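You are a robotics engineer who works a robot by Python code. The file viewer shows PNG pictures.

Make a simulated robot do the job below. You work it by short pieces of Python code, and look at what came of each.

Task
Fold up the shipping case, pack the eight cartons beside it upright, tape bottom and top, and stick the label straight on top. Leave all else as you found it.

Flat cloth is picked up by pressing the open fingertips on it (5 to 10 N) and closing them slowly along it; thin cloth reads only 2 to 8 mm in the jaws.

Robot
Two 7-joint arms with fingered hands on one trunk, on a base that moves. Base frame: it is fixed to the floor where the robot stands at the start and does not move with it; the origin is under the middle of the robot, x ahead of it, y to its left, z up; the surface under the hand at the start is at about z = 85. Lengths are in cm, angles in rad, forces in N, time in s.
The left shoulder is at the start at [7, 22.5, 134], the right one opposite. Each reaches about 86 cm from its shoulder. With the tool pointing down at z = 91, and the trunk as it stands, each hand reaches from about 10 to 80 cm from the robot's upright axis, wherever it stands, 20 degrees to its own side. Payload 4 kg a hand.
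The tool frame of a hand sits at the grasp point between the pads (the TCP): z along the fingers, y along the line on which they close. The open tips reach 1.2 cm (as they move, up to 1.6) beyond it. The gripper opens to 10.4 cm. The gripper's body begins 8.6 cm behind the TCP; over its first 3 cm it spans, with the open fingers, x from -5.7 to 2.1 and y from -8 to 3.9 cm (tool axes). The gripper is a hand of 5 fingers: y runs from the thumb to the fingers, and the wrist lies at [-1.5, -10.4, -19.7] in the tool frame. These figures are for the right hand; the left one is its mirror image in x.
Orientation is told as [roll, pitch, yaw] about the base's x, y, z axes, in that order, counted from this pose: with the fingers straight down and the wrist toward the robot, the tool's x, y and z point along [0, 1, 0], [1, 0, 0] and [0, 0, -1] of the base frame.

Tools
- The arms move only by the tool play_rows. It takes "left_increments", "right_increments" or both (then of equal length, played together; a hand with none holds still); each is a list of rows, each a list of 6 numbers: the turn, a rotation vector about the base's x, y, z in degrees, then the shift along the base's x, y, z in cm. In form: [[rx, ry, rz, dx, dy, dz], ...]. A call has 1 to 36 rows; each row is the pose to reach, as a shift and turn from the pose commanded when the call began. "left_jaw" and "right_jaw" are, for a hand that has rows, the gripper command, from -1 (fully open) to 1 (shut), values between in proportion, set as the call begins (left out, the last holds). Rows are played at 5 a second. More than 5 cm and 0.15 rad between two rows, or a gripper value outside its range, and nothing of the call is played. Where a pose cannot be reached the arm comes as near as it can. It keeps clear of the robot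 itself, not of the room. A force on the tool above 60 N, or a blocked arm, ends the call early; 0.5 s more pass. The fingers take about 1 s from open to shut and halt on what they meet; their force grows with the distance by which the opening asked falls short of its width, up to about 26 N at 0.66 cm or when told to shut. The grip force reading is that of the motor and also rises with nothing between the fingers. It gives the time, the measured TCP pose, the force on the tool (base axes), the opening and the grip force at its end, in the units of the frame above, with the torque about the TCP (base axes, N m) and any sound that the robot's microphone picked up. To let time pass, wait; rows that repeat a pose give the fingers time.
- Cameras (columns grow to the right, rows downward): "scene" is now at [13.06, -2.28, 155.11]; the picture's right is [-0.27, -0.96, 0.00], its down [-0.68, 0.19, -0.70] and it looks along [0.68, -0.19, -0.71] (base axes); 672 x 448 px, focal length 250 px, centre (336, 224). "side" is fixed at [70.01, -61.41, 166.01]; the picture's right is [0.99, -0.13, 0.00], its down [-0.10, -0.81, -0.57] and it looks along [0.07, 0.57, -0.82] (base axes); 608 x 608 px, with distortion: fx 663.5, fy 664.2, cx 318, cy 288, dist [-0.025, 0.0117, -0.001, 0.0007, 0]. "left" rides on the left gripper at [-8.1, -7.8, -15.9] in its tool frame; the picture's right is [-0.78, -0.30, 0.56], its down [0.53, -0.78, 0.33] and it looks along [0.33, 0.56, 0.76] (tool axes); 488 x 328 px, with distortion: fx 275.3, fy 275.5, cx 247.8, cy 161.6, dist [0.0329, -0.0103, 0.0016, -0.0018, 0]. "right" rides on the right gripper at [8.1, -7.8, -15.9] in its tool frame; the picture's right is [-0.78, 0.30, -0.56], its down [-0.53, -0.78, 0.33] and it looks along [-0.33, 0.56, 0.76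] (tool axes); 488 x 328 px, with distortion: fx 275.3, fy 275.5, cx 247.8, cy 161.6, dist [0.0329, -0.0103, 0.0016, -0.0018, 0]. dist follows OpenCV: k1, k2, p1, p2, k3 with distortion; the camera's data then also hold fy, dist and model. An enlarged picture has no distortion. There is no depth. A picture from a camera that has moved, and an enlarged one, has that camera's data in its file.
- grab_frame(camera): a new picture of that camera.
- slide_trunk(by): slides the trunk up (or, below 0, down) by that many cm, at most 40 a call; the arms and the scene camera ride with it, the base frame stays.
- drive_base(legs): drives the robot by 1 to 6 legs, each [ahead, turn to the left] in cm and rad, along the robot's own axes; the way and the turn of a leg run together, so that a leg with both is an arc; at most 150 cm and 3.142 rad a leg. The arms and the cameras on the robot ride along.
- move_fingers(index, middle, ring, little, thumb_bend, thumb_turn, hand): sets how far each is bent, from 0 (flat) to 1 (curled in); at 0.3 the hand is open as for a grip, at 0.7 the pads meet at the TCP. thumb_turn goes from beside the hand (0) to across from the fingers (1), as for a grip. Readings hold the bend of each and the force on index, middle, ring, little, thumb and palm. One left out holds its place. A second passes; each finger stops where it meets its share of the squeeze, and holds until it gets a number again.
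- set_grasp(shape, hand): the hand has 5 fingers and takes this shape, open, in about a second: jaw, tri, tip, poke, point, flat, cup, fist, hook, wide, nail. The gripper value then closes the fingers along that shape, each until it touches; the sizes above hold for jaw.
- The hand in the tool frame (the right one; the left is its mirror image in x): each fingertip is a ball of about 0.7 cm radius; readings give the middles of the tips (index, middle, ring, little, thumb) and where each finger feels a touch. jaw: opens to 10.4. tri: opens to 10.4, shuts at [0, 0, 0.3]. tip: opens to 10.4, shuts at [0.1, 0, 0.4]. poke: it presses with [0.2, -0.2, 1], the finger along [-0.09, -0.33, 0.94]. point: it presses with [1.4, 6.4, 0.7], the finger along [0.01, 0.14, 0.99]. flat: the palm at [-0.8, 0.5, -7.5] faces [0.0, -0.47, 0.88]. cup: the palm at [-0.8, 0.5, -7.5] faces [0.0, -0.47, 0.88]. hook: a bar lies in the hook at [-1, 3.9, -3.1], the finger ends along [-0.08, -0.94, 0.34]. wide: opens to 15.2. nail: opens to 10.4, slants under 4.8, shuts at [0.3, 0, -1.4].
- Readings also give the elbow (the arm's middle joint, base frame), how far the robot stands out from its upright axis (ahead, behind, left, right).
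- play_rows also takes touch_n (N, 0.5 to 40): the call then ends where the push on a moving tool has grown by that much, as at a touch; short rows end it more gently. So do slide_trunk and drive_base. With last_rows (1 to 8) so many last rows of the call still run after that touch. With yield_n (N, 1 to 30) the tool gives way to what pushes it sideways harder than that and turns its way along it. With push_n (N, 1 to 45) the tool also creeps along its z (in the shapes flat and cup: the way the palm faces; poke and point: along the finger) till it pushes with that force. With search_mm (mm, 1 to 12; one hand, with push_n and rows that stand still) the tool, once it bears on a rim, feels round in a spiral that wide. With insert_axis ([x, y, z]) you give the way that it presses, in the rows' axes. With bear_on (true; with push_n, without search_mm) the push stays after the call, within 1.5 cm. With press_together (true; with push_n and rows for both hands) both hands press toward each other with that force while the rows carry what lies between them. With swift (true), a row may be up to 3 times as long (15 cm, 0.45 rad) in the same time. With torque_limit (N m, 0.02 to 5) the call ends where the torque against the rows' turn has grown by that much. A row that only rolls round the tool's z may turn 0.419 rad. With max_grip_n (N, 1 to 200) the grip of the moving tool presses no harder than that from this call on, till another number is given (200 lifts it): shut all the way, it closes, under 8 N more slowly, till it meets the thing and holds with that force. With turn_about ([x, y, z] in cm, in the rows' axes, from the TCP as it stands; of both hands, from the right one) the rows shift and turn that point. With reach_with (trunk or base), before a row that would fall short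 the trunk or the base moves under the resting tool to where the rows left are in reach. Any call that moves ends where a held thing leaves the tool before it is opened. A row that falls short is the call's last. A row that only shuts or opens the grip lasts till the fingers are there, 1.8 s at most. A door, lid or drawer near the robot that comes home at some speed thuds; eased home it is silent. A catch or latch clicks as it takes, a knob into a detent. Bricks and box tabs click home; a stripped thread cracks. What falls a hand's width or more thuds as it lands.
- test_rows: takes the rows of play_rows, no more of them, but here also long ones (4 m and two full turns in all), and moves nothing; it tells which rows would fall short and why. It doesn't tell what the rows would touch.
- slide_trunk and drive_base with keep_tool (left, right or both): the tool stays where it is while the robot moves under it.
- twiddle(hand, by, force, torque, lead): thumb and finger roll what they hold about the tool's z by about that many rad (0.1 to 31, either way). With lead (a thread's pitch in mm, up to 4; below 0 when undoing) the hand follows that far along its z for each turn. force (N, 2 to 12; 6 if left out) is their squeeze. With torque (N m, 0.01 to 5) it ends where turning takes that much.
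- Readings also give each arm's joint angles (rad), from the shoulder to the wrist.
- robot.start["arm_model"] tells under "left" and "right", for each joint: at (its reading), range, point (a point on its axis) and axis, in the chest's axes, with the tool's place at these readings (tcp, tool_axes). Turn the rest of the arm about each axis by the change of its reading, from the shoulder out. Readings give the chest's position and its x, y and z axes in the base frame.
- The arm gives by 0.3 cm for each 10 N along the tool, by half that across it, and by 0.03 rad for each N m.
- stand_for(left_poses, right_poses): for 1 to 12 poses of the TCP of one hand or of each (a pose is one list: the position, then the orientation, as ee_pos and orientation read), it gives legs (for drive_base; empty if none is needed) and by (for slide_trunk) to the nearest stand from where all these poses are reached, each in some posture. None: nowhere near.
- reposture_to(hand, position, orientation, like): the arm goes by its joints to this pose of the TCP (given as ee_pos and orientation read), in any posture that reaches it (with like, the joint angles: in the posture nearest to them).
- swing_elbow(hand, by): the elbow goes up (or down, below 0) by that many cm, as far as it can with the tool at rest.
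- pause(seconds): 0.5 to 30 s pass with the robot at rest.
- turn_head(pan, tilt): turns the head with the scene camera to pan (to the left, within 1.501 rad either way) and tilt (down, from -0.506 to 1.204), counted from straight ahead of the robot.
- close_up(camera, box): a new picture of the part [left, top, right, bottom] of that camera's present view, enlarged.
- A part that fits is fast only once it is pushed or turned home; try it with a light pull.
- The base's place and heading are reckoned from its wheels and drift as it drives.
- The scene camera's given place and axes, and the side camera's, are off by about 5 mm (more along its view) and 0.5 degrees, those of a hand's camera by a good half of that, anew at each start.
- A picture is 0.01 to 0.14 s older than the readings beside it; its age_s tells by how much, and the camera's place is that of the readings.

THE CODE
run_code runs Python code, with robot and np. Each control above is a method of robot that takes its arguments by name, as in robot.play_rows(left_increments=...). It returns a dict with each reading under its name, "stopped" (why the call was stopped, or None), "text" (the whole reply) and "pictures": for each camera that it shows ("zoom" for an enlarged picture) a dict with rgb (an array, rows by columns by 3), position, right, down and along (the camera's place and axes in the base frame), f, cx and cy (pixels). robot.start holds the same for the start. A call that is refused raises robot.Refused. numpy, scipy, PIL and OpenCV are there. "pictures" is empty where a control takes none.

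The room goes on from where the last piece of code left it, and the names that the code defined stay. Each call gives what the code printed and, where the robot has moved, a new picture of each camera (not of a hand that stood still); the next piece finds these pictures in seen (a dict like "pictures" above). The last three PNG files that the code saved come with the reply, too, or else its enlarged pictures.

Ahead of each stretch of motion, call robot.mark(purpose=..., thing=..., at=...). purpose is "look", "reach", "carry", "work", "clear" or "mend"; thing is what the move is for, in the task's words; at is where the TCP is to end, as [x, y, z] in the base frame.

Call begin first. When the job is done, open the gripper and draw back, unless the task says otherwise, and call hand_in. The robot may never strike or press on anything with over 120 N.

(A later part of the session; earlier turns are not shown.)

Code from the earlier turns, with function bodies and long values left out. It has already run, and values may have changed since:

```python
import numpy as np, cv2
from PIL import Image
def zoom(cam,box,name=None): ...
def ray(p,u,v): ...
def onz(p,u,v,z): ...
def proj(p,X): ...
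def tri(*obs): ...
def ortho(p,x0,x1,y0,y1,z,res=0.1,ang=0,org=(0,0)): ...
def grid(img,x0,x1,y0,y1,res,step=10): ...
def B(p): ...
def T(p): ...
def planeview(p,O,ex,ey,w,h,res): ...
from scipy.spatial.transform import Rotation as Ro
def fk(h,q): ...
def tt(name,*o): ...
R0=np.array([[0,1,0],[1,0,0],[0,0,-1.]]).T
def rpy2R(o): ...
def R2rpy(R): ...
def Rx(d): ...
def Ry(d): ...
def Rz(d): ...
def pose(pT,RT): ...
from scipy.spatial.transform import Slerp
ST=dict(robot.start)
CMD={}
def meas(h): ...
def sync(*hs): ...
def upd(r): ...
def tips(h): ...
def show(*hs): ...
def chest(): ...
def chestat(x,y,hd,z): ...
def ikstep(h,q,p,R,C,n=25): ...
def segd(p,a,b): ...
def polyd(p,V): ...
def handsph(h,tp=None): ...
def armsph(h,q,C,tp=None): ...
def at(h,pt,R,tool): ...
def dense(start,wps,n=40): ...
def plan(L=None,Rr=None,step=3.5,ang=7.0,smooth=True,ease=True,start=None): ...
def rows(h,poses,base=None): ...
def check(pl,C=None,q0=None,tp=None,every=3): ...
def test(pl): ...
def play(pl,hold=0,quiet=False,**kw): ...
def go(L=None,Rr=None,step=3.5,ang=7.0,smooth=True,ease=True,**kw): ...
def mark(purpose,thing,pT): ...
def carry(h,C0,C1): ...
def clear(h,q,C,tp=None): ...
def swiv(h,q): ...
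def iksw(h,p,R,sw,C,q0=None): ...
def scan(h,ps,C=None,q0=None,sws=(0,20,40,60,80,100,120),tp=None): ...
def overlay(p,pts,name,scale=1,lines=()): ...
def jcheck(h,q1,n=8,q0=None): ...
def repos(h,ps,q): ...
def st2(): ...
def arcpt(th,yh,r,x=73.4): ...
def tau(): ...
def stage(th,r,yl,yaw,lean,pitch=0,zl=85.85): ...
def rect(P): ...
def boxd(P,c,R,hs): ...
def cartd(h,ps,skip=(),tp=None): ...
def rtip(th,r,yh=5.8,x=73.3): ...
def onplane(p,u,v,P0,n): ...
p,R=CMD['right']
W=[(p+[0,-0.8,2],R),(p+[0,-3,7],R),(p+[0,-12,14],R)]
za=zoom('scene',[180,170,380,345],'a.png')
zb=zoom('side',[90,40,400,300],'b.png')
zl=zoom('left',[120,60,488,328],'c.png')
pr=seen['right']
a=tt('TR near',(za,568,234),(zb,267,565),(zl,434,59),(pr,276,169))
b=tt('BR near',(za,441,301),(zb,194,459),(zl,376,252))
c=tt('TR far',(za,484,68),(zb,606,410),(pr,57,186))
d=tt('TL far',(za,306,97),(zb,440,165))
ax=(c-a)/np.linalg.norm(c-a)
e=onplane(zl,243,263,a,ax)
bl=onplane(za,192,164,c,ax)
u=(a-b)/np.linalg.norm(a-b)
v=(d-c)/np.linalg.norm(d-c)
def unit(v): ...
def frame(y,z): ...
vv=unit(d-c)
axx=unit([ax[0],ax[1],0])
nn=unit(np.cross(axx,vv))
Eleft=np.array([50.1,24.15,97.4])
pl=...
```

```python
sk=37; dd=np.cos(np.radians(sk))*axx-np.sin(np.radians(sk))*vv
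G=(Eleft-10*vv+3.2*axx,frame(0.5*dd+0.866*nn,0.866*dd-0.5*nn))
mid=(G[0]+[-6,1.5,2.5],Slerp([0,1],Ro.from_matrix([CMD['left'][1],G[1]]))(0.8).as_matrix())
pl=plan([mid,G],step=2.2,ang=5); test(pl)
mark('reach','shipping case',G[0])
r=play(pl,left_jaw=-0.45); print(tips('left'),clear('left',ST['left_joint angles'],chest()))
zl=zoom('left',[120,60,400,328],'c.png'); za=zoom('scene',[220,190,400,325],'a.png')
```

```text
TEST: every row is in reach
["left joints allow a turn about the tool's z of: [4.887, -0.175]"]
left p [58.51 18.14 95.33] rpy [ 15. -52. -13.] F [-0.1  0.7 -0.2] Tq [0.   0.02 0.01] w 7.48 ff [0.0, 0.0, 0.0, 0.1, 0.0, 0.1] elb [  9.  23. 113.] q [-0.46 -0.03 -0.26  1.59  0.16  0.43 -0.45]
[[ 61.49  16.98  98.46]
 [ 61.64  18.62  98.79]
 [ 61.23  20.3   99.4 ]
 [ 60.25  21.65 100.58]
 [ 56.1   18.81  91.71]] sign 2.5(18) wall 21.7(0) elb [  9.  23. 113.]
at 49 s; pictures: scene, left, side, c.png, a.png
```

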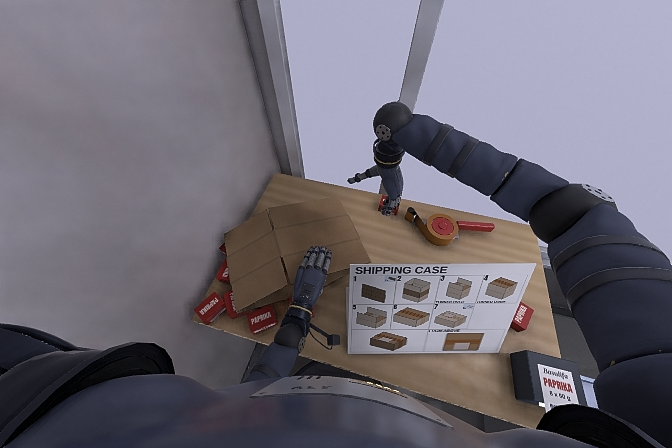

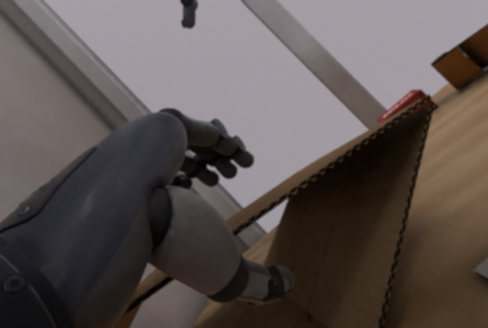

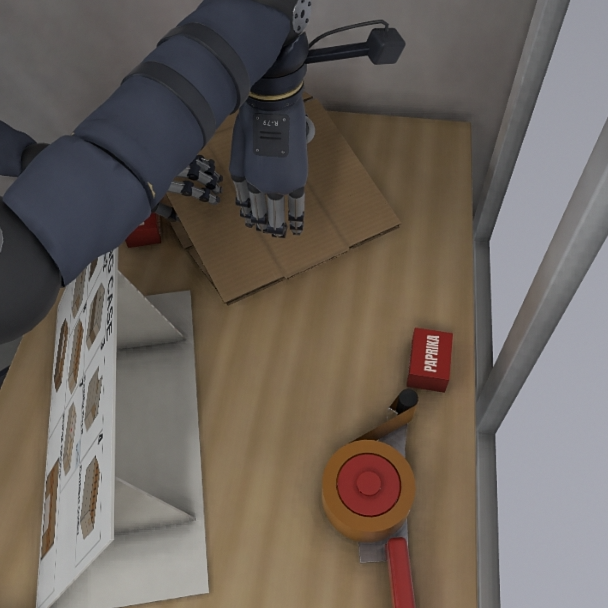

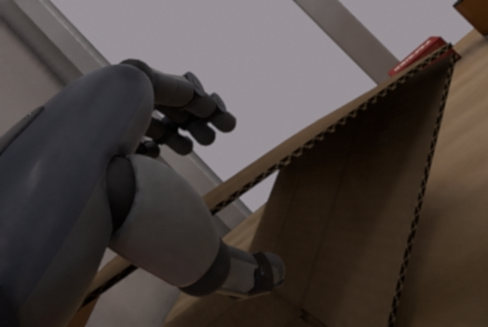

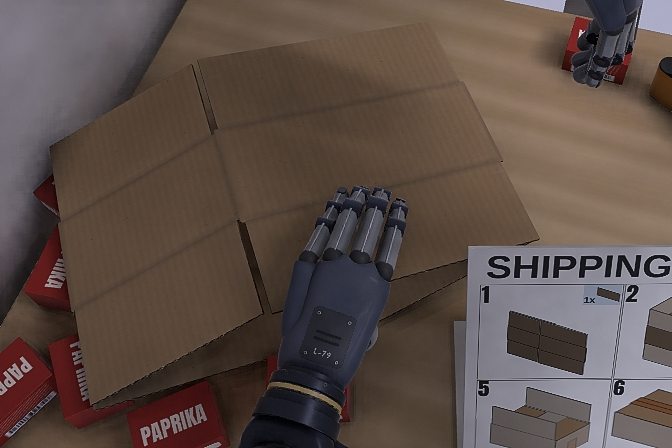

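```python
def flapR(g,al,m=30,sk=37,roll=0):
    M=Rz(g)@Ry(al)@Rx(roll); a_,v_,n_=M[:,0],M[:,1],M[:,2]
    d_=np.cos(np.radians(sk))*a_-np.sin(np.radians(sk))*v_; c_,s_=np.cos(np.radians(m)),np.sin(np.radians(m))
    return frame(s_*d_+c_*n_,c_*d_-s_*n_)
print(np.degrees(Ro.from_matrix(flapR(36.5,0,roll=11.5)@G[1].T).magnitude()))
mark('work','shipping case',(71,25,116))
pr_,Rr_=CMD['right']
r=go([G],[(pr_+[0,-6,4],Rz(-65)@Ry(22)@R0),((72,-10,121),Rz(-20)@Ry(5)@R0)],left_jaw=1,quiet=True); show(); print(ST['left_grip_force'],ST['left_touch'])
WL=[((60.5,19.5,102),flapR(36.5,12,roll=9)),((65,22.5,109),flapR(36.5,28,roll=6)),((69.5,25.5,114.5),flapR(38,46,roll=2)),((71,26,116),flapR(42,56))]
pl=plan(WL,step=2.0,ang=4.5); _=check(pl); test(pl)
```

```text
0.07880315754212312
["left joints allow a turn about the tool's z of: [4.887, -0.175]", "right joints allow a turn about the tool's z of: [1.571, -4.189]"]
left p [58.35 17.93 95.47] rpy [ 16. -52. -13.] F [ 1.  -2.2  1.6] Tq [ 0.01 -0.32 -0.1 ] w 0.77 ff [12.5, 4.2, 2.6, 0.0, 18.0, 0.1] elb [  9.  24. 114.] q [-0.45 -0.03 -0.26  1.58  0.16  0.45 -0.45]
right p [ 71.63 -10.05 120.62] rpy [  0.   4. -20.] F [-0.2 -0.3  0. ] Tq [ 0.    0.   -0.04] w 9.58 ff [0.1, 0.1, 0.1, 0.1, 0.1, 0.0] elb [ 54. -38. 142.] q [ 1.48  0.87 -1.56  2.07  0.93 -1.62  1.69]
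25.9 [[-0.61, 0.51, 0.58], [0.84, 0.37, 0.73], [2.71, 0.01, 0.31], None, [-0.11, -0.33, -0.13]]
l 0 [59. 18. 96.] err 0.0 0.0 sign 3.1(18) wall 21.8(0) elb [  9.  24. 114.] [-0.5 -0.  -0.3  1.6  0.2  0.4 -0.4]
l 3 [ 60.  19. 102.] err 0.0 0.0 sign 5.2(18) wall 21.8(0) elb [  9.  22. 114.] [-0.5 -0.1 -0.2  1.9  0.2 -0.  -0.4]
l 6 [ 63.  21. 107.] err 0.0 0.0 sign 6.4(18) wall 21.8(0) elb [ 12.  20. 113.] [-0.4 -0.2 -0.1  2.1  0.3 -0.4 -0.3]
l 9 [ 67.  24. 111.] err 0.0 0.0 sign 11.5(18) wall 21.8(0) elb [ 20.  18. 112.] [-0.2 -0.3  0.   2.2  0.2 -0.9 -0.2]
l 12 [ 70.  26. 115.] err 0.0 0.0 sign 17.5(12) wall 19.7(25) elb [ 28.  18. 113.] [ 0.1 -0.3  0.2  2.1  0.2 -1.2 -0. ]
l 15 [ 71.  26. 116.] err 0.0 0.0 sign 15.8(10) wall 18.7(25) elb [ 32.  18. 114.] [ 0.2 -0.3  0.2  2.1  0.1 -1.4  0.1]
TEST: every row is in reach
at 52 s; pictures: scene, right, left, side
```

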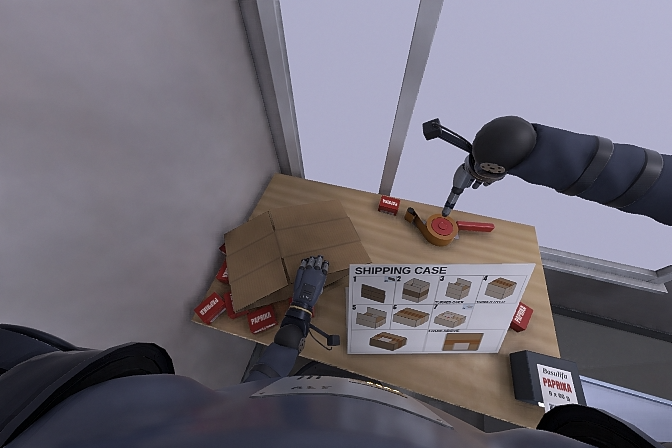

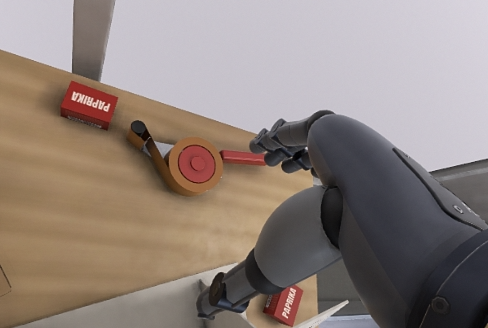

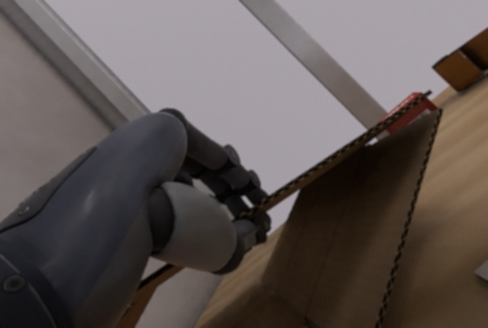

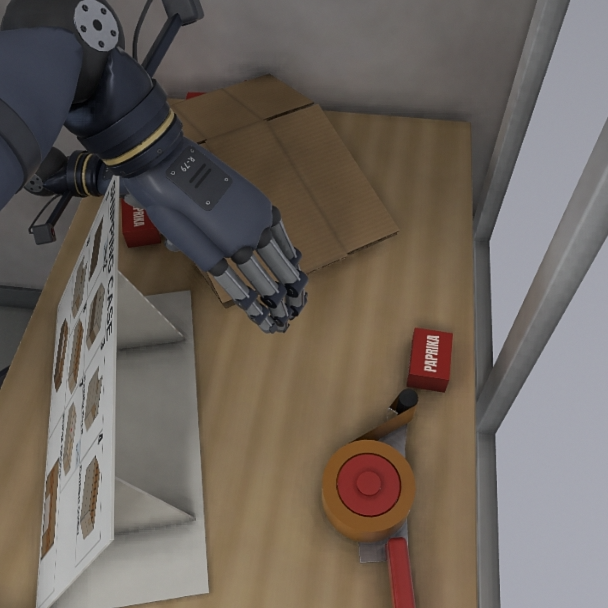

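```python
r=play(pl,hold=4); print(ST['left_touch'],swiv('left',ST['left_joint angles']))
for k in r:
    if 'mean' in k: print(k,r[k])
za=zoom('scene',[180,130,400,345],'a.png')
```

```text
["left joints allow a turn about the tool's z of: [4.014, -1.047]"]
left p [ 70.9   25.97 115.81] rpy [-30.  -9.  24.] F [ 1.1  0.6 -1.5] Tq [ 0.01 -0.1  -0.02] w 0.26 ff [13.1, 2.7, 4.2, 0.1, 20.1, 0.0] elb [ 29.  35. 113.] q [ 0.22  0.24 -0.18  2.09  0.25 -1.29  0.75]
[[-0.62, 0.0, 0.38], [1.11, -0.11, 0.3], [2.79, -0.2, 0.04], None, [0.06, -0.43, 0.12]] 16.688992568212267
left_mean force [-0.27, 0.05, -1.51]
right_mean force [0.18, -0.24, -0.08]
at 58 s; pictures: scene, left, side, a.png
```

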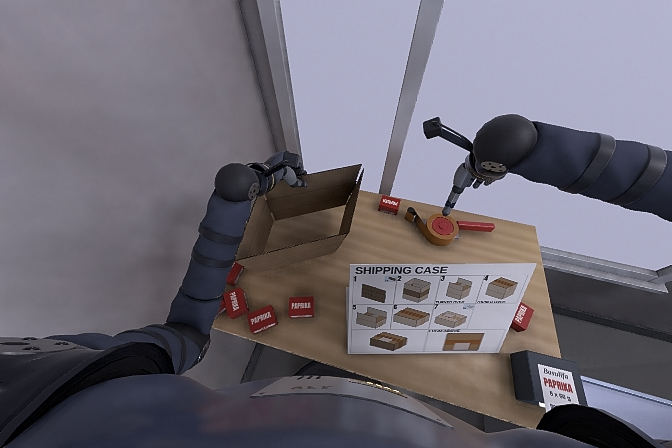

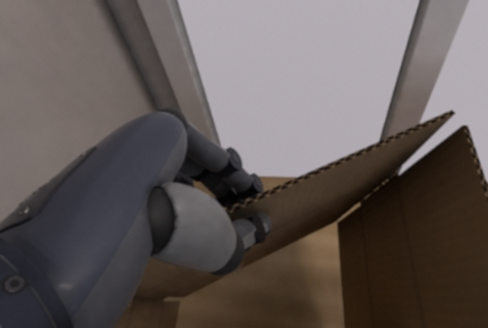

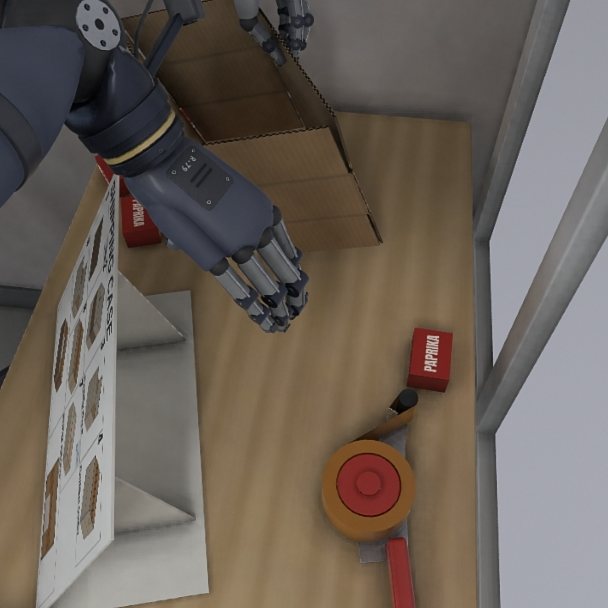

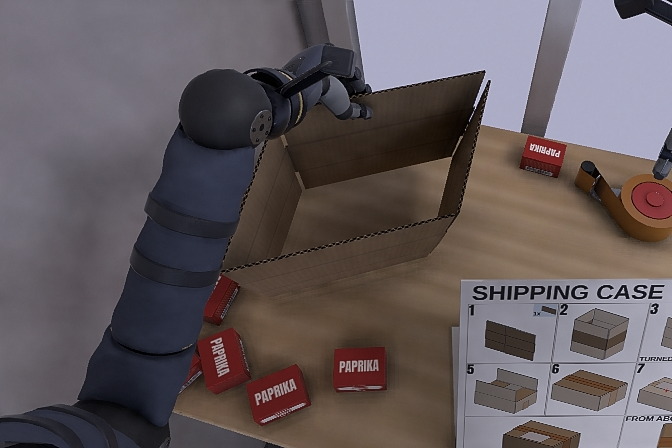

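```python
zb=zoom('side',[110,0,400,290],'b.png'); zl=zoom('left',[160,90,488,328],'c.png'); za=zoom('scene',[220,150,385,290],'a.png')
```

```text
at 60 s; pictures: b.png, c.png, a.png
```

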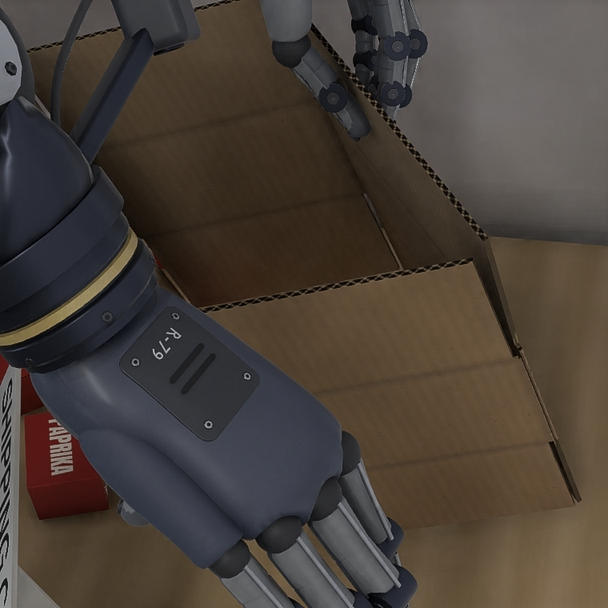

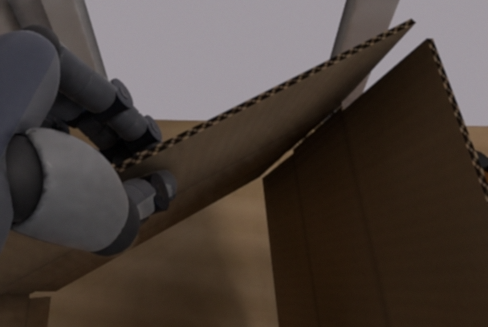

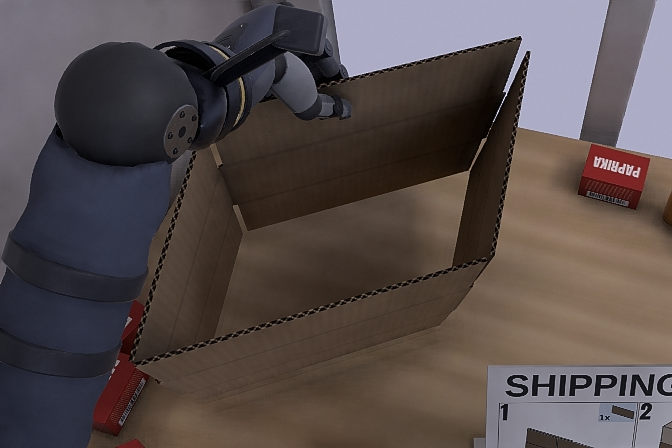

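```python
p1=tt('far major top right',(za,521,38),(zb,488,238),(zl,412,21))
p2=tt('right minor top far',(za,529,52),(zb,473,261),(zl,430,40))
p3=tt('root far right',(za,489,124),(zb,519,352),(zl,340,111))
p4=tt('bottom far right',(za,470,171),(zb,578,501),(zl,264,178))
p5=tt('bottom far left',(za,248,230),(zb,400,268),(zl,50,292))
p6=tt('near-left top',(za,132,362),(zb,27,50))
ax=unit(p4-p2); print('axis',ax,np.linalg.norm(p4-p2))
p7=onplane(za,490,258,p2,ax); print('near right top',p7,np.linalg.norm(p7-p2))
print('bottom near right',p7+27.6*ax,'bottom near left',p6+27.6*ax)
u=unit(p7-p2); v=unit(p5-p4); print('theta',np.degrees(np.arccos(u@v)),u,v, 'yaw of long wall',np.degrees(np.arctan2(v[1],v[0]))-90)
print('pinch from the right end',(CMD['left'][0]-p1)@v,'depth',(CMD['left'][0]-p1)@unit(p3-p1))
```

```text
far major top right [ 78.89  13.04 118.77] [0.11, 0.02, 0.12]
right minor top far [ 78.24  12.15 118.01] [0.15, 0.03, 0.12]
root far right [ 80.17  14.77 108.72] [1.45, 0.73, 1.03]
bottom far right [85.19 17.91 92.44] [0.19, 0.23, 0.36]
bottom far left [70.4  38.65 93.58] [0.17, 0.08, 0.21]
near-left top [ 47.21  33.11 113.51] [0.49, 0.49]
axis [ 0.26  0.21 -0.94] 27.11799592480969
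near right top [ 61.5   11.18 113.24] 17.435155347784963
bottom near right [68.58 17.04 87.22] bottom near left [54.29 38.97 87.48]
theta 60.03255242915926 [-0.96 -0.06 -0.27] [-0.58  0.81  0.04] yaw of long wall 35.48711941293776
pinch from the right end 14.99578732707464 depth 3.9120151409047907
at 60 s; pictures: none, as the robot has not moved
```

```python
pc,Rc=meas('left')
f_=unit(np.array([0.13,0.17,-0.98])); f_=unit(f_-v*(v@f_)); F0=np.stack([f_,v,np.cross(f_,v)],1)
Mrel=F0.T@Rc   # hand in the flap's frame
def handR(g,al): return Rz(g)@Ry(al)@Mrel
print(np.degrees(R2rpy(handR(90,95))),(handR(90,95)@np.array([1.5,-10.4,-19.7])))
WL=[((72.5,27.5,118),handR(52,85)),((74,31,118),handR(72,92)),((74,34,115),handR(88,96)),((74,34.5,111.5),handR(90,96))]
pl=plan(WL,step=2.0,ang=4.5); qq=check(pl); test(pl)
```

```text
[-35.81   6.93  79.19] [-14.11  -5.96  16.24]
l 0 [ 71.  26. 116.] err 0.0 0.0 sign 21.2(26) wall 13.5(7) elb [ 30.  35. 113.] [ 0.2  0.2 -0.2  2.1  0.2 -1.3  0.8]
l 3 [ 72.  27. 118.] err 0.0 0.0 sign 21.8(12) wall 16.0(7) elb [ 32.  32. 113.] [ 0.3  0.1 -0.2  2.1  0.1 -1.4  0.9]
l 6 [ 73.  29. 118.] err 0.0 0.0 sign 20.3(12) wall 16.6(25) elb [ 34.  30. 113.] [ 0.3  0.1 -0.1  2.  -0.1 -1.5  1.1]
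l 9 [ 74.  31. 118.] err 0.0 0.0 sign 19.2(11) wall 15.2(25) elb [ 35.  29. 113.] [ 0.4  0.  -0.1  2.  -0.2 -1.6  1.2]
l 12 [ 74.  34. 116.] err 0.0 0.0 sign 18.1(11) wall 13.9(25) elb [ 35.  27. 113.] [ 0.3 -0.  -0.1  1.9 -0.4 -1.6  1.4]
l 15 [ 74.  34. 112.] err 0.0 0.0 sign 17.2(12) wall 13.6(25) elb [ 33.  27. 113.] [ 0.3 -0.  -0.1  1.9 -0.4 -1.5  1.5]
TEST: every row is in reach
at 62 s; pictures: scene, side
```

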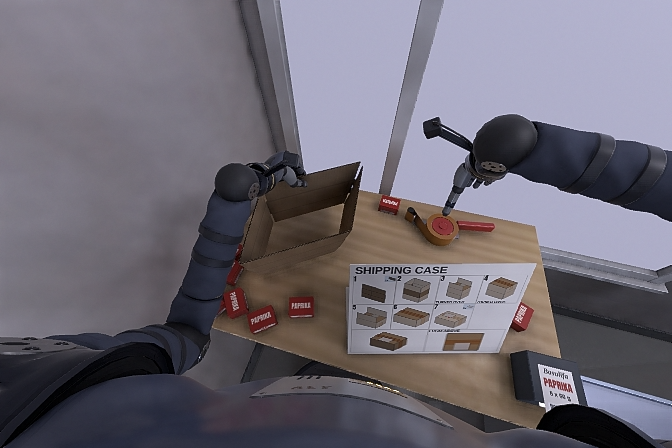

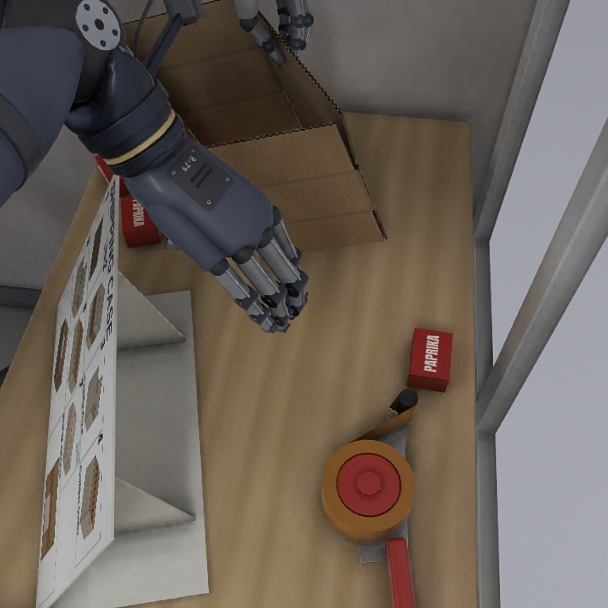

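```python
WL=[((72.5,27.5,118.5),handR(52,86)),((74,31,118.5),handR(72,94)),((74.3,34,116),handR(87,100)),((74.3,34.5,112.5),handR(90,102))]
mark('carry','shipping case',(74.3,34.5,109))
r=go(WL,step=2.2,ang=5,hold=1)
zb=zoom('side',[130,0,460,330],'b.png'); za=zoom('scene',[220,130,400,310],'a.png')
```

```text
["left joints allow a turn about the tool's z of: [6.283, -0.873]"]
left p [ 74.08  34.33 112.44] rpy [-37.  14.  79.] F [-0.6  0.2 -2. ] Tq [0.13 0.   0.  ] w 0.0 ff [13.3, 4.2, 3.7, 0.0, 21.1, 0.1] elb [ 34.  35. 114.] q [ 0.35  0.22 -0.24  1.88 -0.11 -1.59  1.74]
at 66 s; pictures: scene, left, side, b.png, a.png
```

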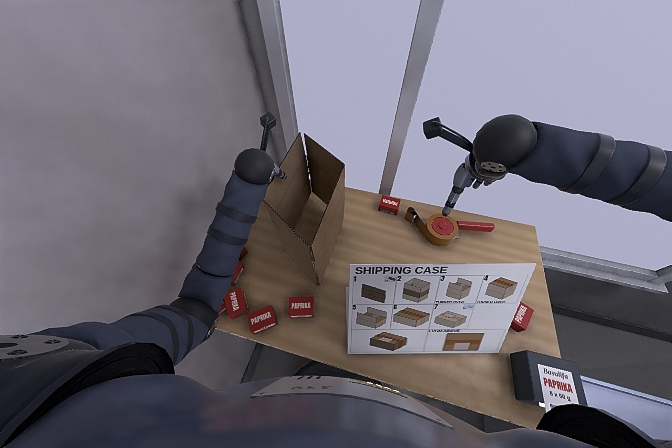

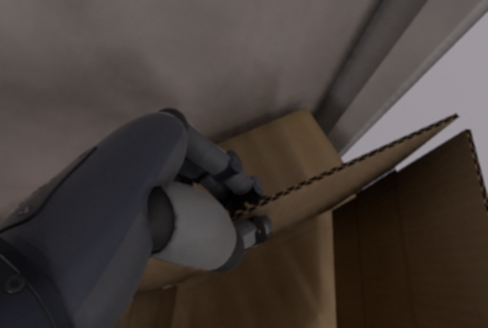

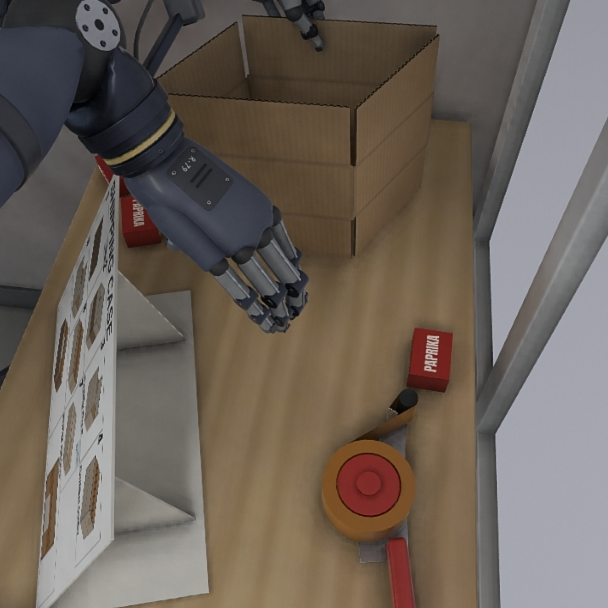

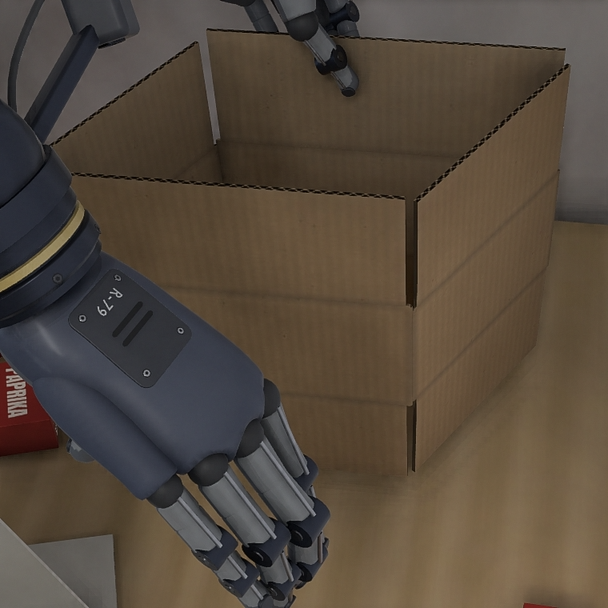

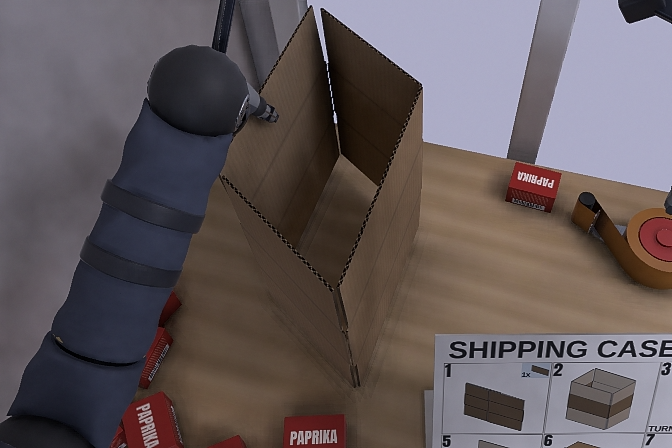

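```python
a1=tt('L major far top',(za,311,6),(zb,565,48)); a2=tt('far minor L top',(za,321,9),(zb,568,65))
a3=tt('far minor R top',(za,421,82),(zb,416,200)); a4=tt('near minor L top',(za,221,176),(zb,197,42))
a5=tt('far left bottom',(za,341,153),(zb,536,346))
ax=unit(a5-a2); print(ax,np.linalg.norm(a5-a2))
a6=onplane(za,336,290,a3,ax); print('near right top',a6,'bottoms',a3+27.6*ax,a6+27.6*ax,a4+27.6*ax)
print(T(onz(zb,411,472,86)),T(onz(zb,411,472,87)),T(onz(za,357,387,86)),T(onz(za,357,387,87)))
print(np.degrees(np.arccos(unit(a4-a2)@unit(a3-a2))))
```

```text
L major far top [ 88.92  33.29 116.74] [0.03, 0.03]
far minor L top [ 89.24  32.17 116.26] [0.08, 0.08]
far minor R top [ 80.16  17.45 116.13] [0.2, 0.2]
near minor L top [ 63.17  33.68 115.05] [0.11, 0.11]
far left bottom [90.58 32.39 88.71] [0.09, 0.09]
[ 0.05  0.01 -1.  ] 27.581413120279226
near right top [ 54.11  18.68 114.88] bottoms [81.5  17.67 88.57] [55.45 18.9  87.31] [64.5  33.9  87.48]
[80.89 19.37 86.  ] [80.91 18.6  87.  ] [55.74 19.01 86.  ] [55.41 18.85 87.  ]
61.676145531644096
at 66 s; pictures: none, as the robot has not moved
```

```python
p,R=CMD['left']; R2=Ry(2.7)@R
r=go([(p+[0.3,0,-1.6],R2)],quiet=True)
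r=go([(p+[0.3,0,-4.2],R2)],step=0.35,ease=False,touch_n=4)
zb=zoom('side',[130,0,460,330],'b.png'); za=zoom('scene',[220,130,400,310],'a.png')
```

```text
["left joints allow a turn about the tool's z of: [6.283, -0.873]"]
STOPPED: stopped in row 5 (left hand): the force on the tool changed by as much as was asked; the commanded pose now lies on the row's line, as far along as the tool got
["left joints allow a turn about the tool's z of: [6.283, -0.873]", "stopped in row 5 (left hand): the force on the tool changed by as much as was asked; the commanded pose now lies on the row's line, as far along as the tool got"]
left p [ 74.39  34.35 110.24] rpy [-34.  14.  79.] F [ 0.1 -0.6 -0.2] Tq [ 0.09 -0.05 -0.02] w 0.0 ff [14.3, 5.2, 2.0, 0.1, 21.7, 0.0] elb [ 34.  35. 114.] q [ 0.35  0.21 -0.25  1.81 -0.12 -1.57  1.73]
at 70 s; pictures: scene, left, side, b.png, a.png
```

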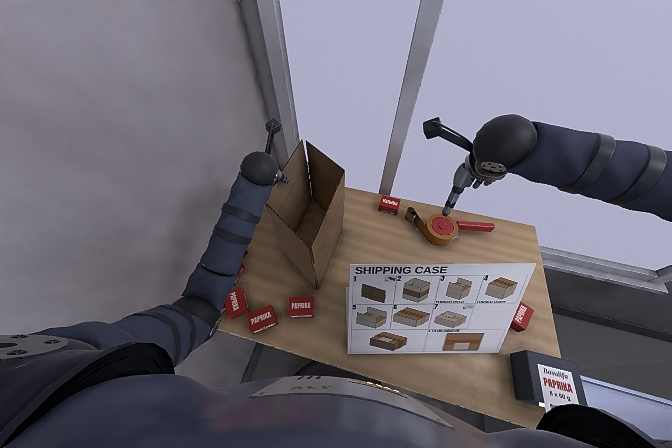

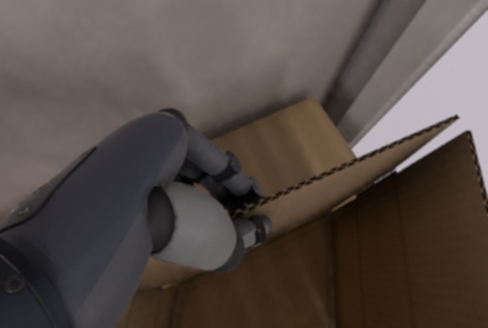

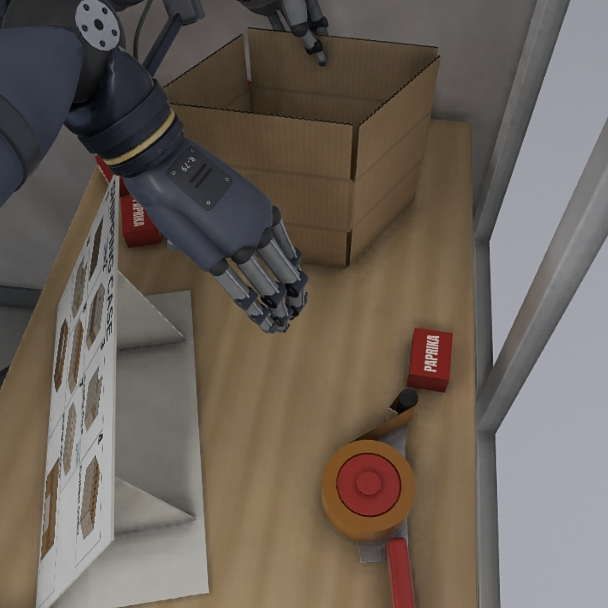

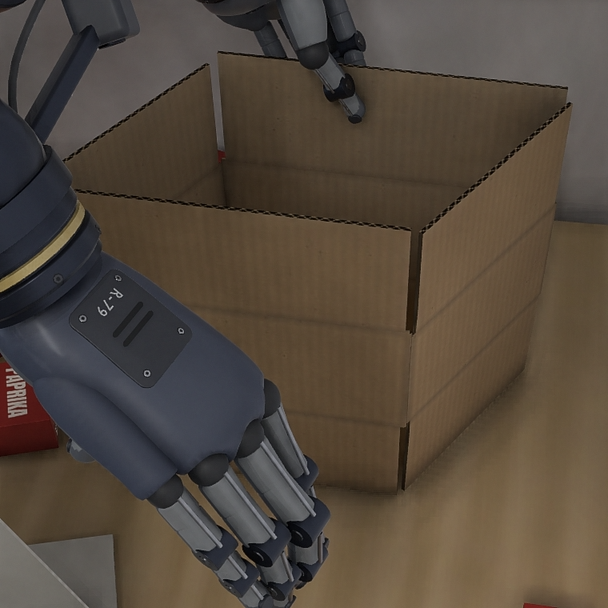

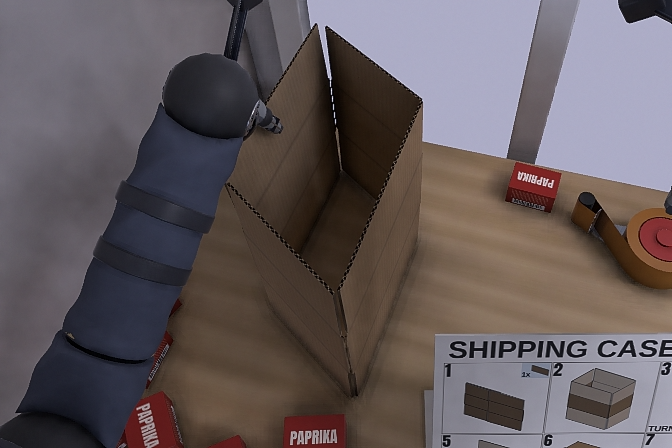

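```python
a1=tt('L major far top',(za,317,24),(zb,567,88)); a2=tt('far minor L top',(za,326,26),(zb,570,104))
a3=tt('far minor R top',(za,421,99),(zb,422,233)); a4=tt('near minor L top',(za,226,184),(zb,209,65))
a5=tt('far left bottom',(za,342,171),(zb,525,370))
ax=unit(a5-a2); print(ax,np.linalg.norm(a5-a2))
a6=onplane(za,336,291,a3,ax); print('near right top',a6)
print('feet',T(onz(zb,401,490,85.2)),T(onz(za,354,395,85.2)),T(onz(za,268,315,85.2)))
print(np.degrees(np.arccos(unit(a4-a2)@unit(a3-a2))))
P,r_=armsph('left',ST['left_joint angles'],chest()); print(np.c_[P,r_][14:].round(1))
```

```text
L major far top [ 89.5   33.08 113.8 ] [0.03, 0.03]
far minor L top [ 89.83  32.02 113.37] [0.12, 0.12]
far minor R top [ 80.61  17.53 113.34] [0.08, 0.08]
near minor L top [ 63.77  33.95 113.02] [0.06, 0.06]
far left bottom [89.9  32.37 85.35] [0.11, 0.11]
[ 0.    0.01 -1.  ] 28.017037126233873
near right top [ 54.79  19.04 113.29]
feet [80.21 18.02 85.2 ] [54.88 19.18 85.2 ] [62.63 34.17 85.2 ]
61.75884276947321
[[ 53.   31.8 123.5   4.2]
 [ 55.7  31.4 124.9   4.1]
 [ 58.5  30.9 126.2   3.9]
 [ 61.2  30.4 127.6   3.8]
 [ 71.7  31.6 129.1   2.6]
 [ 67.2  31.4 127.7   1.2]
 [ 64.1  32.3 123.2   3.3]
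 [ 66.3  33.8 120.    3.2]
 [ 69.1  36.  118.4   2.2]
 [ 66.2  36.  116.5   2.2]
 [ 70.6  38.6 116.3   2. ]
 [ 67.3  38.7 114.3   2. ]
 [ 70.5  31.9 117.1   1.7]
 [ 75.3  34.5 110.    0.8]
 [ 73.9  34.7 109.2   0.8]
 [ 72.2  34.8 108.6   0.8]
 [ 70.5  34.9 108.7   0.8]
 [ 74.5  33.5 110.1   0.8]]
at 70 s; pictures: none, as the robot has not moved
```

```python
sync('right')
u=unit(a3-a6); u[2]=0; u=unit(u); yawR=np.degrees(np.arctan2(u[1],u[0]))+90
ctr=(a3+a6)/2; print(ctr,yawR)
GR=(np.array([ctr[0]-0.3,ctr[1]+0.15,109.4]),Rz(yawR)@R0)
WR=[((69,6,122),Rz(35)@R0),((67.6,17,118),Rz(80)@R0),(GR[0]+[0,0,4],GR[1]),GR]
pl=plan(None,WR,step=3.2); _=check(pl); test(pl)
def pairclear(qa,qb,C=None):
    C=C or chest(); P,r1=armsph('left',qa,C); Q,r2=armsph('right',qb,C)
    D=np.linalg.norm(P[:,None]-Q[None],axis=2)-r1[:,None]-r2[None]; i=np.unravel_index(D.argmin(),D.shape); return round(float(D.min()),1),int(i[0]),int(i[1])
def pcheck(pl,C=None,q0=None):
    C=C or chest(); q={h:np.array((q0 or {}).get(h,ST[h+'_joint angles'])) for h in('left','right')}; o=[]
    for i in range(len(next(iter(pl.values())))):
        for h in pl: q[h]=ikstep(h,q[h],*pl[h][i],C)[0]
        o.append(pairclear(q['left'],q['right'],C))
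    print('arms apart',o)
pcheck(pl)
```

```text
[ 67.7   18.28 113.32] 86.64289166396266
r 0 [ 72.  -9. 121.] err 0.0 0.0 sign 11.1(31) wall 50.7(18) elb [ 54. -38. 142.] [ 1.5  0.9 -1.6  2.1  0.9 -1.6  1.7]
r 3 [ 70.  -3. 122.] err 0.0 0.0 sign 11.6(31) wall 46.8(18) elb [ 56. -36. 143.] [ 1.5  0.8 -1.6  2.1  0.9 -1.5  1.5]
r 6 [ 70.   3. 122.] err 0.0 0.0 sign 12.0(31) wall 44.2(18) elb [ 57. -34. 143.] [ 1.5  0.7 -1.6  2.1  0.9 -1.3  1.2]
r 9 [ 69.   8. 122.] err 0.0 0.0 sign 12.7(31) wall 40.7(27) elb [ 59. -31. 143.] [ 1.5  0.6 -1.6  2.   1.  -1.1  0.9]
r 12 [ 68.  13. 120.] err 0.0 0.0 sign 13.2(31) wall 34.3(27) elb [ 60. -27. 142.] [ 1.5  0.5 -1.6  1.8  1.2 -0.9  0.5]
r 15 [ 68.  17. 117.] err 0.0 0.0 sign 13.6(31) wall 29.9(27) elb [ 61. -23. 140.] [ 1.5  0.4 -1.6  1.6  1.5 -0.8 -0. ]
r 18 [ 67.  18. 109.] err 0.0 0.0 sign 12.0(18) wall 28.9(27) elb [ 60. -21. 135.] [ 1.3  0.3 -1.7  1.5  1.5 -0.7 -0.2]
TEST: every row is in reach
arms apart [(25.5, 17, 18), (23.9, 17, 18), (22.6, 17, 18), (21.5, 17, 18), (20.5, 17, 18), (19.8, 17, 18), (19.2, 17, 18), (18.7, 17, 18), (18.3, 17, 18), (17.2, 18, 27), (15.2, 20, 27), (13.0, 20, 27), (10.9, 26, 27), (9.1, 26, 27), (7.6, 26, 27), (6.3, 26, 28), (5.9, 26, 29), (6.9, 26, 30), (7.7, 26, 30)]
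at 72 s; pictures: scene, side
```

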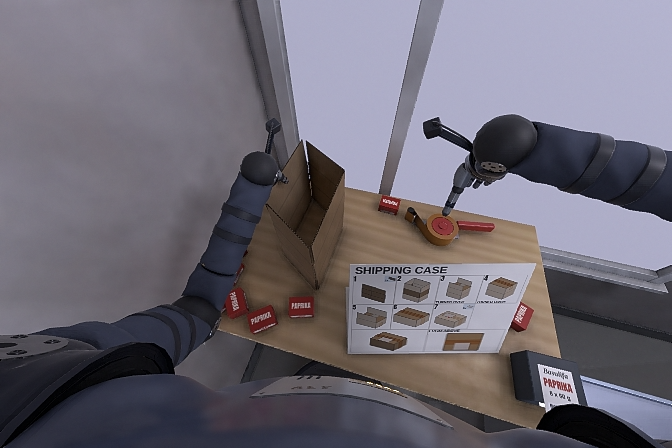

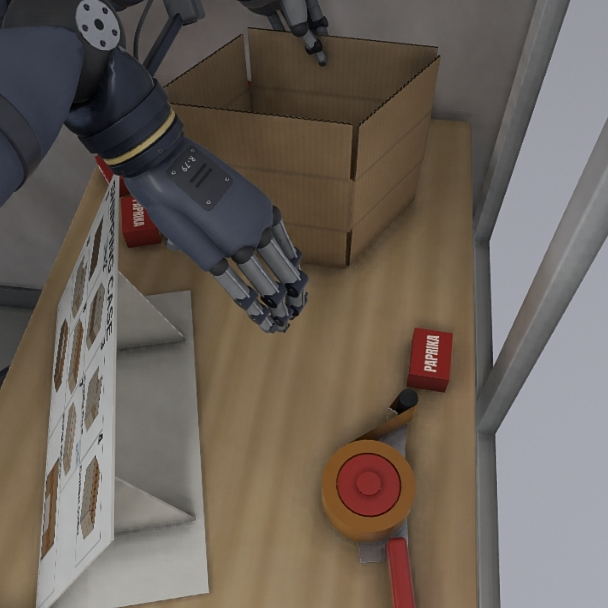

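```python
zgun=zoom('right',[115,100,295,221],'a.png'); zc8=zoom('right',[230,260,340,328]); zgs=zoom('scene',[395,195,507,270],'b.png')
mark('reach','shipping case',GR[0])
r=play(pl,right_jaw=-0.15); print(tips('right'))
```

```text
["right joints allow a turn about the tool's z of: [2.094, -1.571]"]
right p [ 67.21  18.42 109.47] rpy [ 0.  0. 86.] F [-0.   0.2  0.5] Tq [0.01 0.01 0.  ] w 6.03 ff [0.1, 0.1, 0.1, 0.0, 0.0, 0.0] elb [ 60. -21. 135.] q [ 1.31  0.31 -1.66  1.5   1.47 -0.75 -0.21]
[[ 66.87  22.1  109.07]
 [ 68.43  21.92 109.13]
 [ 70.14  22.04 109.38]
 [ 71.74  22.04 110.65]
 [ 67.09  14.54 109.18]]
at 79 s; pictures: scene, right, side, a.png, b.png
```

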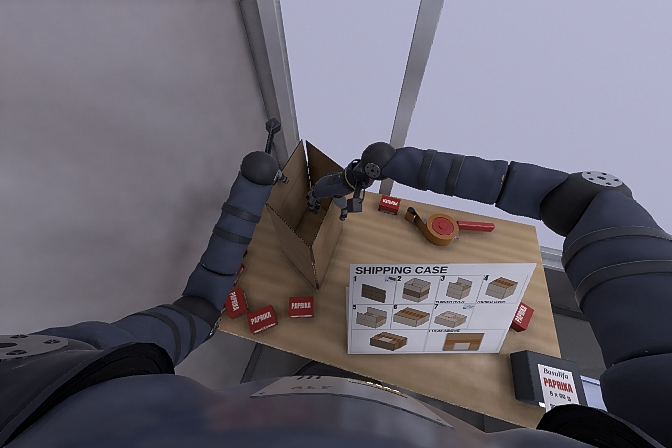

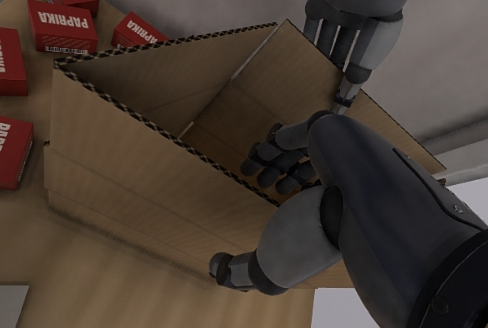

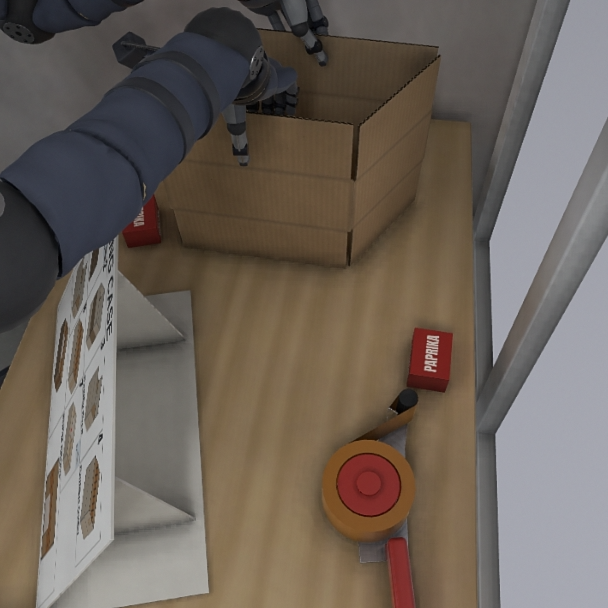

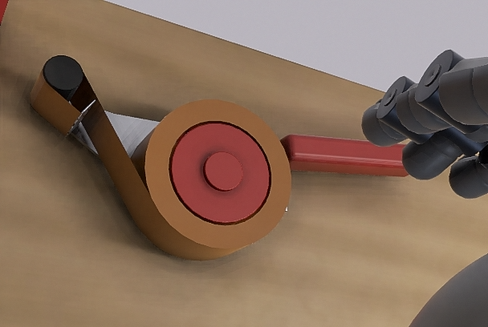

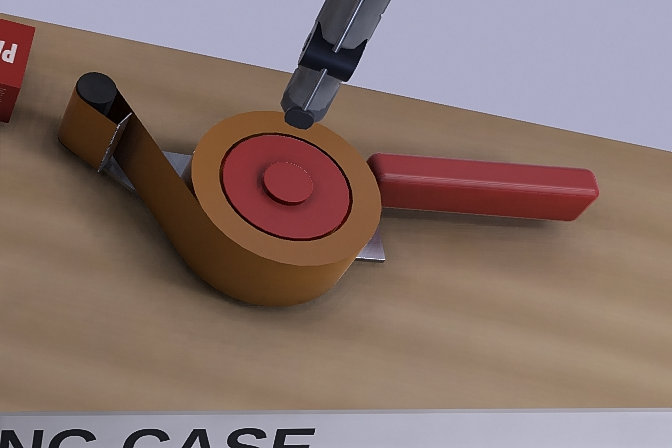

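```python
r=go(None,[CMD['right']],right_jaw=1,hold=1); show('left')
pL0,RL0=CMD['left']; pR0,RR0=CMD['right']; th0=np.radians(61.8); g0=yawR-90
rel0=Rz(-g0)@(pR0-pL0)
def shear(th,mid,g=g0,dz=0.7):
    t=np.radians(th); rel=Rz(g)@(rel0+17.55*np.array([np.cos(th0)-np.cos(t),np.sin(th0)-np.sin(t),0]))
    m=np.array([mid[0],mid[1],(pL0[2]+pR0[2])/2+dz]); M=Rz(g-g0)
    return (m-rel/2,M@RL0),(m+rel/2,M@RR0)
S_=[shear(64,(70.8,26.3),dz=0.6),shear(76,(71,26.1)),shear(90,(71.1,25.9)),shear(104,(71.2,25.7)),shear(118,(71.4,25.6)),shear(130,(71.5,25.5)),shear(140,(71.5,25.5))]
pl=plan([s[0] for s in S_],[s[1] for s in S_],step=1.3); _=check(pl,every=4); pcheck(pl); test(pl)
```

```text
["right joints allow a turn about the tool's z of: [2.094, -1.571]"]
right p [ 67.2   18.36 109.51] rpy [ 0.  0. 87.] F [-0.7 -0.6 -0.1] Tq [-0.05 -0.01  0.14] w 0.0 ff [12.6, 5.6, 3.9, 2.1, 25.0, 0.1] elb [ 60. -21. 135.] q [ 1.31  0.31 -1.66  1.49  1.48 -0.76 -0.24]
left p [ 74.41  34.33 110.25] rpy [-34.  14.  79.] F [ 0.5 -0.1  1.4] Tq [ 0.13 -0.01 -0.08] w 0.0 ff [13.2, 5.0, 3.9, 0.1, 21.7, 0.0] elb [ 34.  35. 114.] q [ 0.35  0.21 -0.25  1.81 -0.12 -1.57  1.73]
l 0 [ 74.  34. 111.] err 0.0 0.0 sign 21.5(13) wall 13.2(25) elb [ 34.  35. 114.] [ 0.4  0.2 -0.2  1.8 -0.1 -1.6  1.7]
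l 4 [ 70.  35. 111.] err 0.0 0.0 sign 22.6(14) wall 12.4(7) elb [ 30.  36. 113.] [ 0.3  0.3 -0.2  2.  -0.1 -1.6  1.7]
l 8 [ 66.  34. 111.] err 0.0 0.0 sign 22.3(15) wall 12.6(7) elb [ 27.  36. 112.] [ 0.1  0.3 -0.2  2.1 -0.1 -1.7  1.7]
l 11 [ 64.  32. 111.] err 0.0 0.0 sign 20.6(26) wall 13.4(7) elb [ 25.  35. 112.] [ 0.1  0.2 -0.3  2.2 -0.2 -1.7  1.8]
r 0 [ 68.  18. 110.] err 0.0 0.0 sign 12.5(18) wall 32.0(24) elb [ 60. -22. 136.] [ 1.3  0.3 -1.7  1.5  1.5 -0.8 -0.2]
r 4 [ 72.  17. 110.] err 0.0 0.0 sign 14.5(18) wall 33.6(24) elb [ 60. -22. 135.] [ 1.3  0.3 -1.6  1.4  1.6 -0.8 -0.4]
r 8 [ 77.  17. 110.] err 0.0 0.0 sign 17.4(18) wall 32.9(24) elb [ 60. -18. 135.] [ 1.3  0.2 -1.5  1.1  1.7 -0.9 -0.6]
r 11 [ 79.  19. 110.] err 0.0 0.0 sign 17.6(7) wall 31.2(24) elb [ 60. -15. 135.] [ 1.3  0.1 -1.5  0.9  1.8 -0.9 -0.8]
arms apart [(8.5, 26, 24), (9.1, 26, 24), (9.9, 26, 24), (10.8, 26, 24), (11.7, 26, 24), (12.6, 26, 24), (13.6, 26, 24), (14.4, 26, 24), (15.3, 26, 24), (16.1, 26, 24), (15.5, 18, 18), (15.1, 18, 18)]
TEST: every row is in reach
at 81 s; pictures: scene, right, side
```

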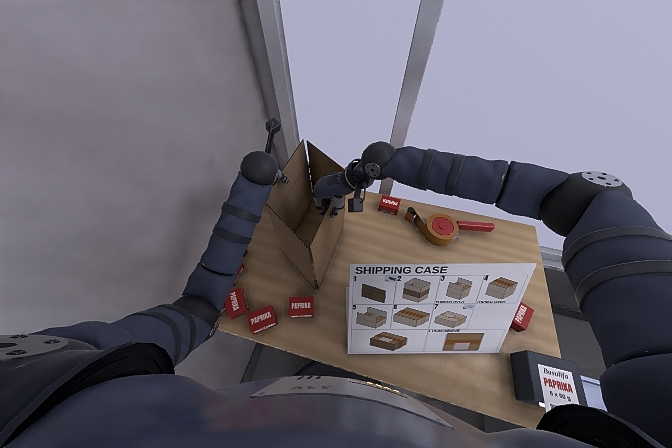

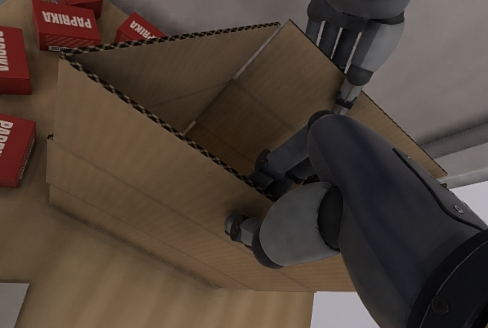

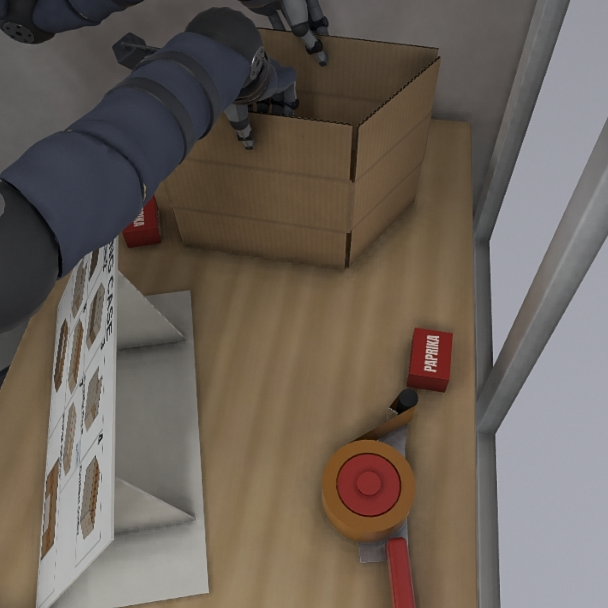

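```python
def tubetau(r):
    tot=0
    for h in('left','right'):
        F=T(r.get(h+'_mean force',r[h+'_contact_force'])); p,_=meas(h); tq=T(r[h+'_torque'])
        print(h,'F',F,'Tq',tq)
mark('work','shipping case',S_[-1][1][0])
r=play(pl,hold=3,quiet=True); tubetau(r)
Image.fromarray(r['pictures']['scene']['rgb'][110:330,200:420]).resize((660,660)).save('a.png')
if r['stopped'] is None:
    S_=[shear(128,(71.3,25.5)),shear(114,(70.8,25.4),g=-2.5),shear(101,(70.2,25.3),g=-1.5),shear(90,(69.8,25.2),g=-1)]
    r=go([s[0] for s in S_],[s[1] for s in S_],step=1.4,hold=4,quiet=True); tubetau(r)
zb=zoom('side',[130,0,460,330],'b.png'); za=zoom('scene',[220,130,400,310],'c.png')
```

```text
["left joints allow a turn about the tool's z of: [6.283, -0.524]", "right joints allow a turn about the tool's z of: [2.269, -0.349]"]
left F [-0.23  2.51 -1.03] Tq [0.14 0.03 0.04]
right F [ 0.1  -3.07 -0.48] Tq [-0.14  0.09  0.31]
Traceback (most recent call last):
  File "code54", line 9, in <module>
    Image.fromarray(r['pictures']['scene']['rgb'][110:330,200:420]).resize((660,660)).save('a.png')
                    ~~~~~~~~~~~~~^^^^^^^^^
KeyError: 'scene'
at 84 s; pictures: scene, right, left, side
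```

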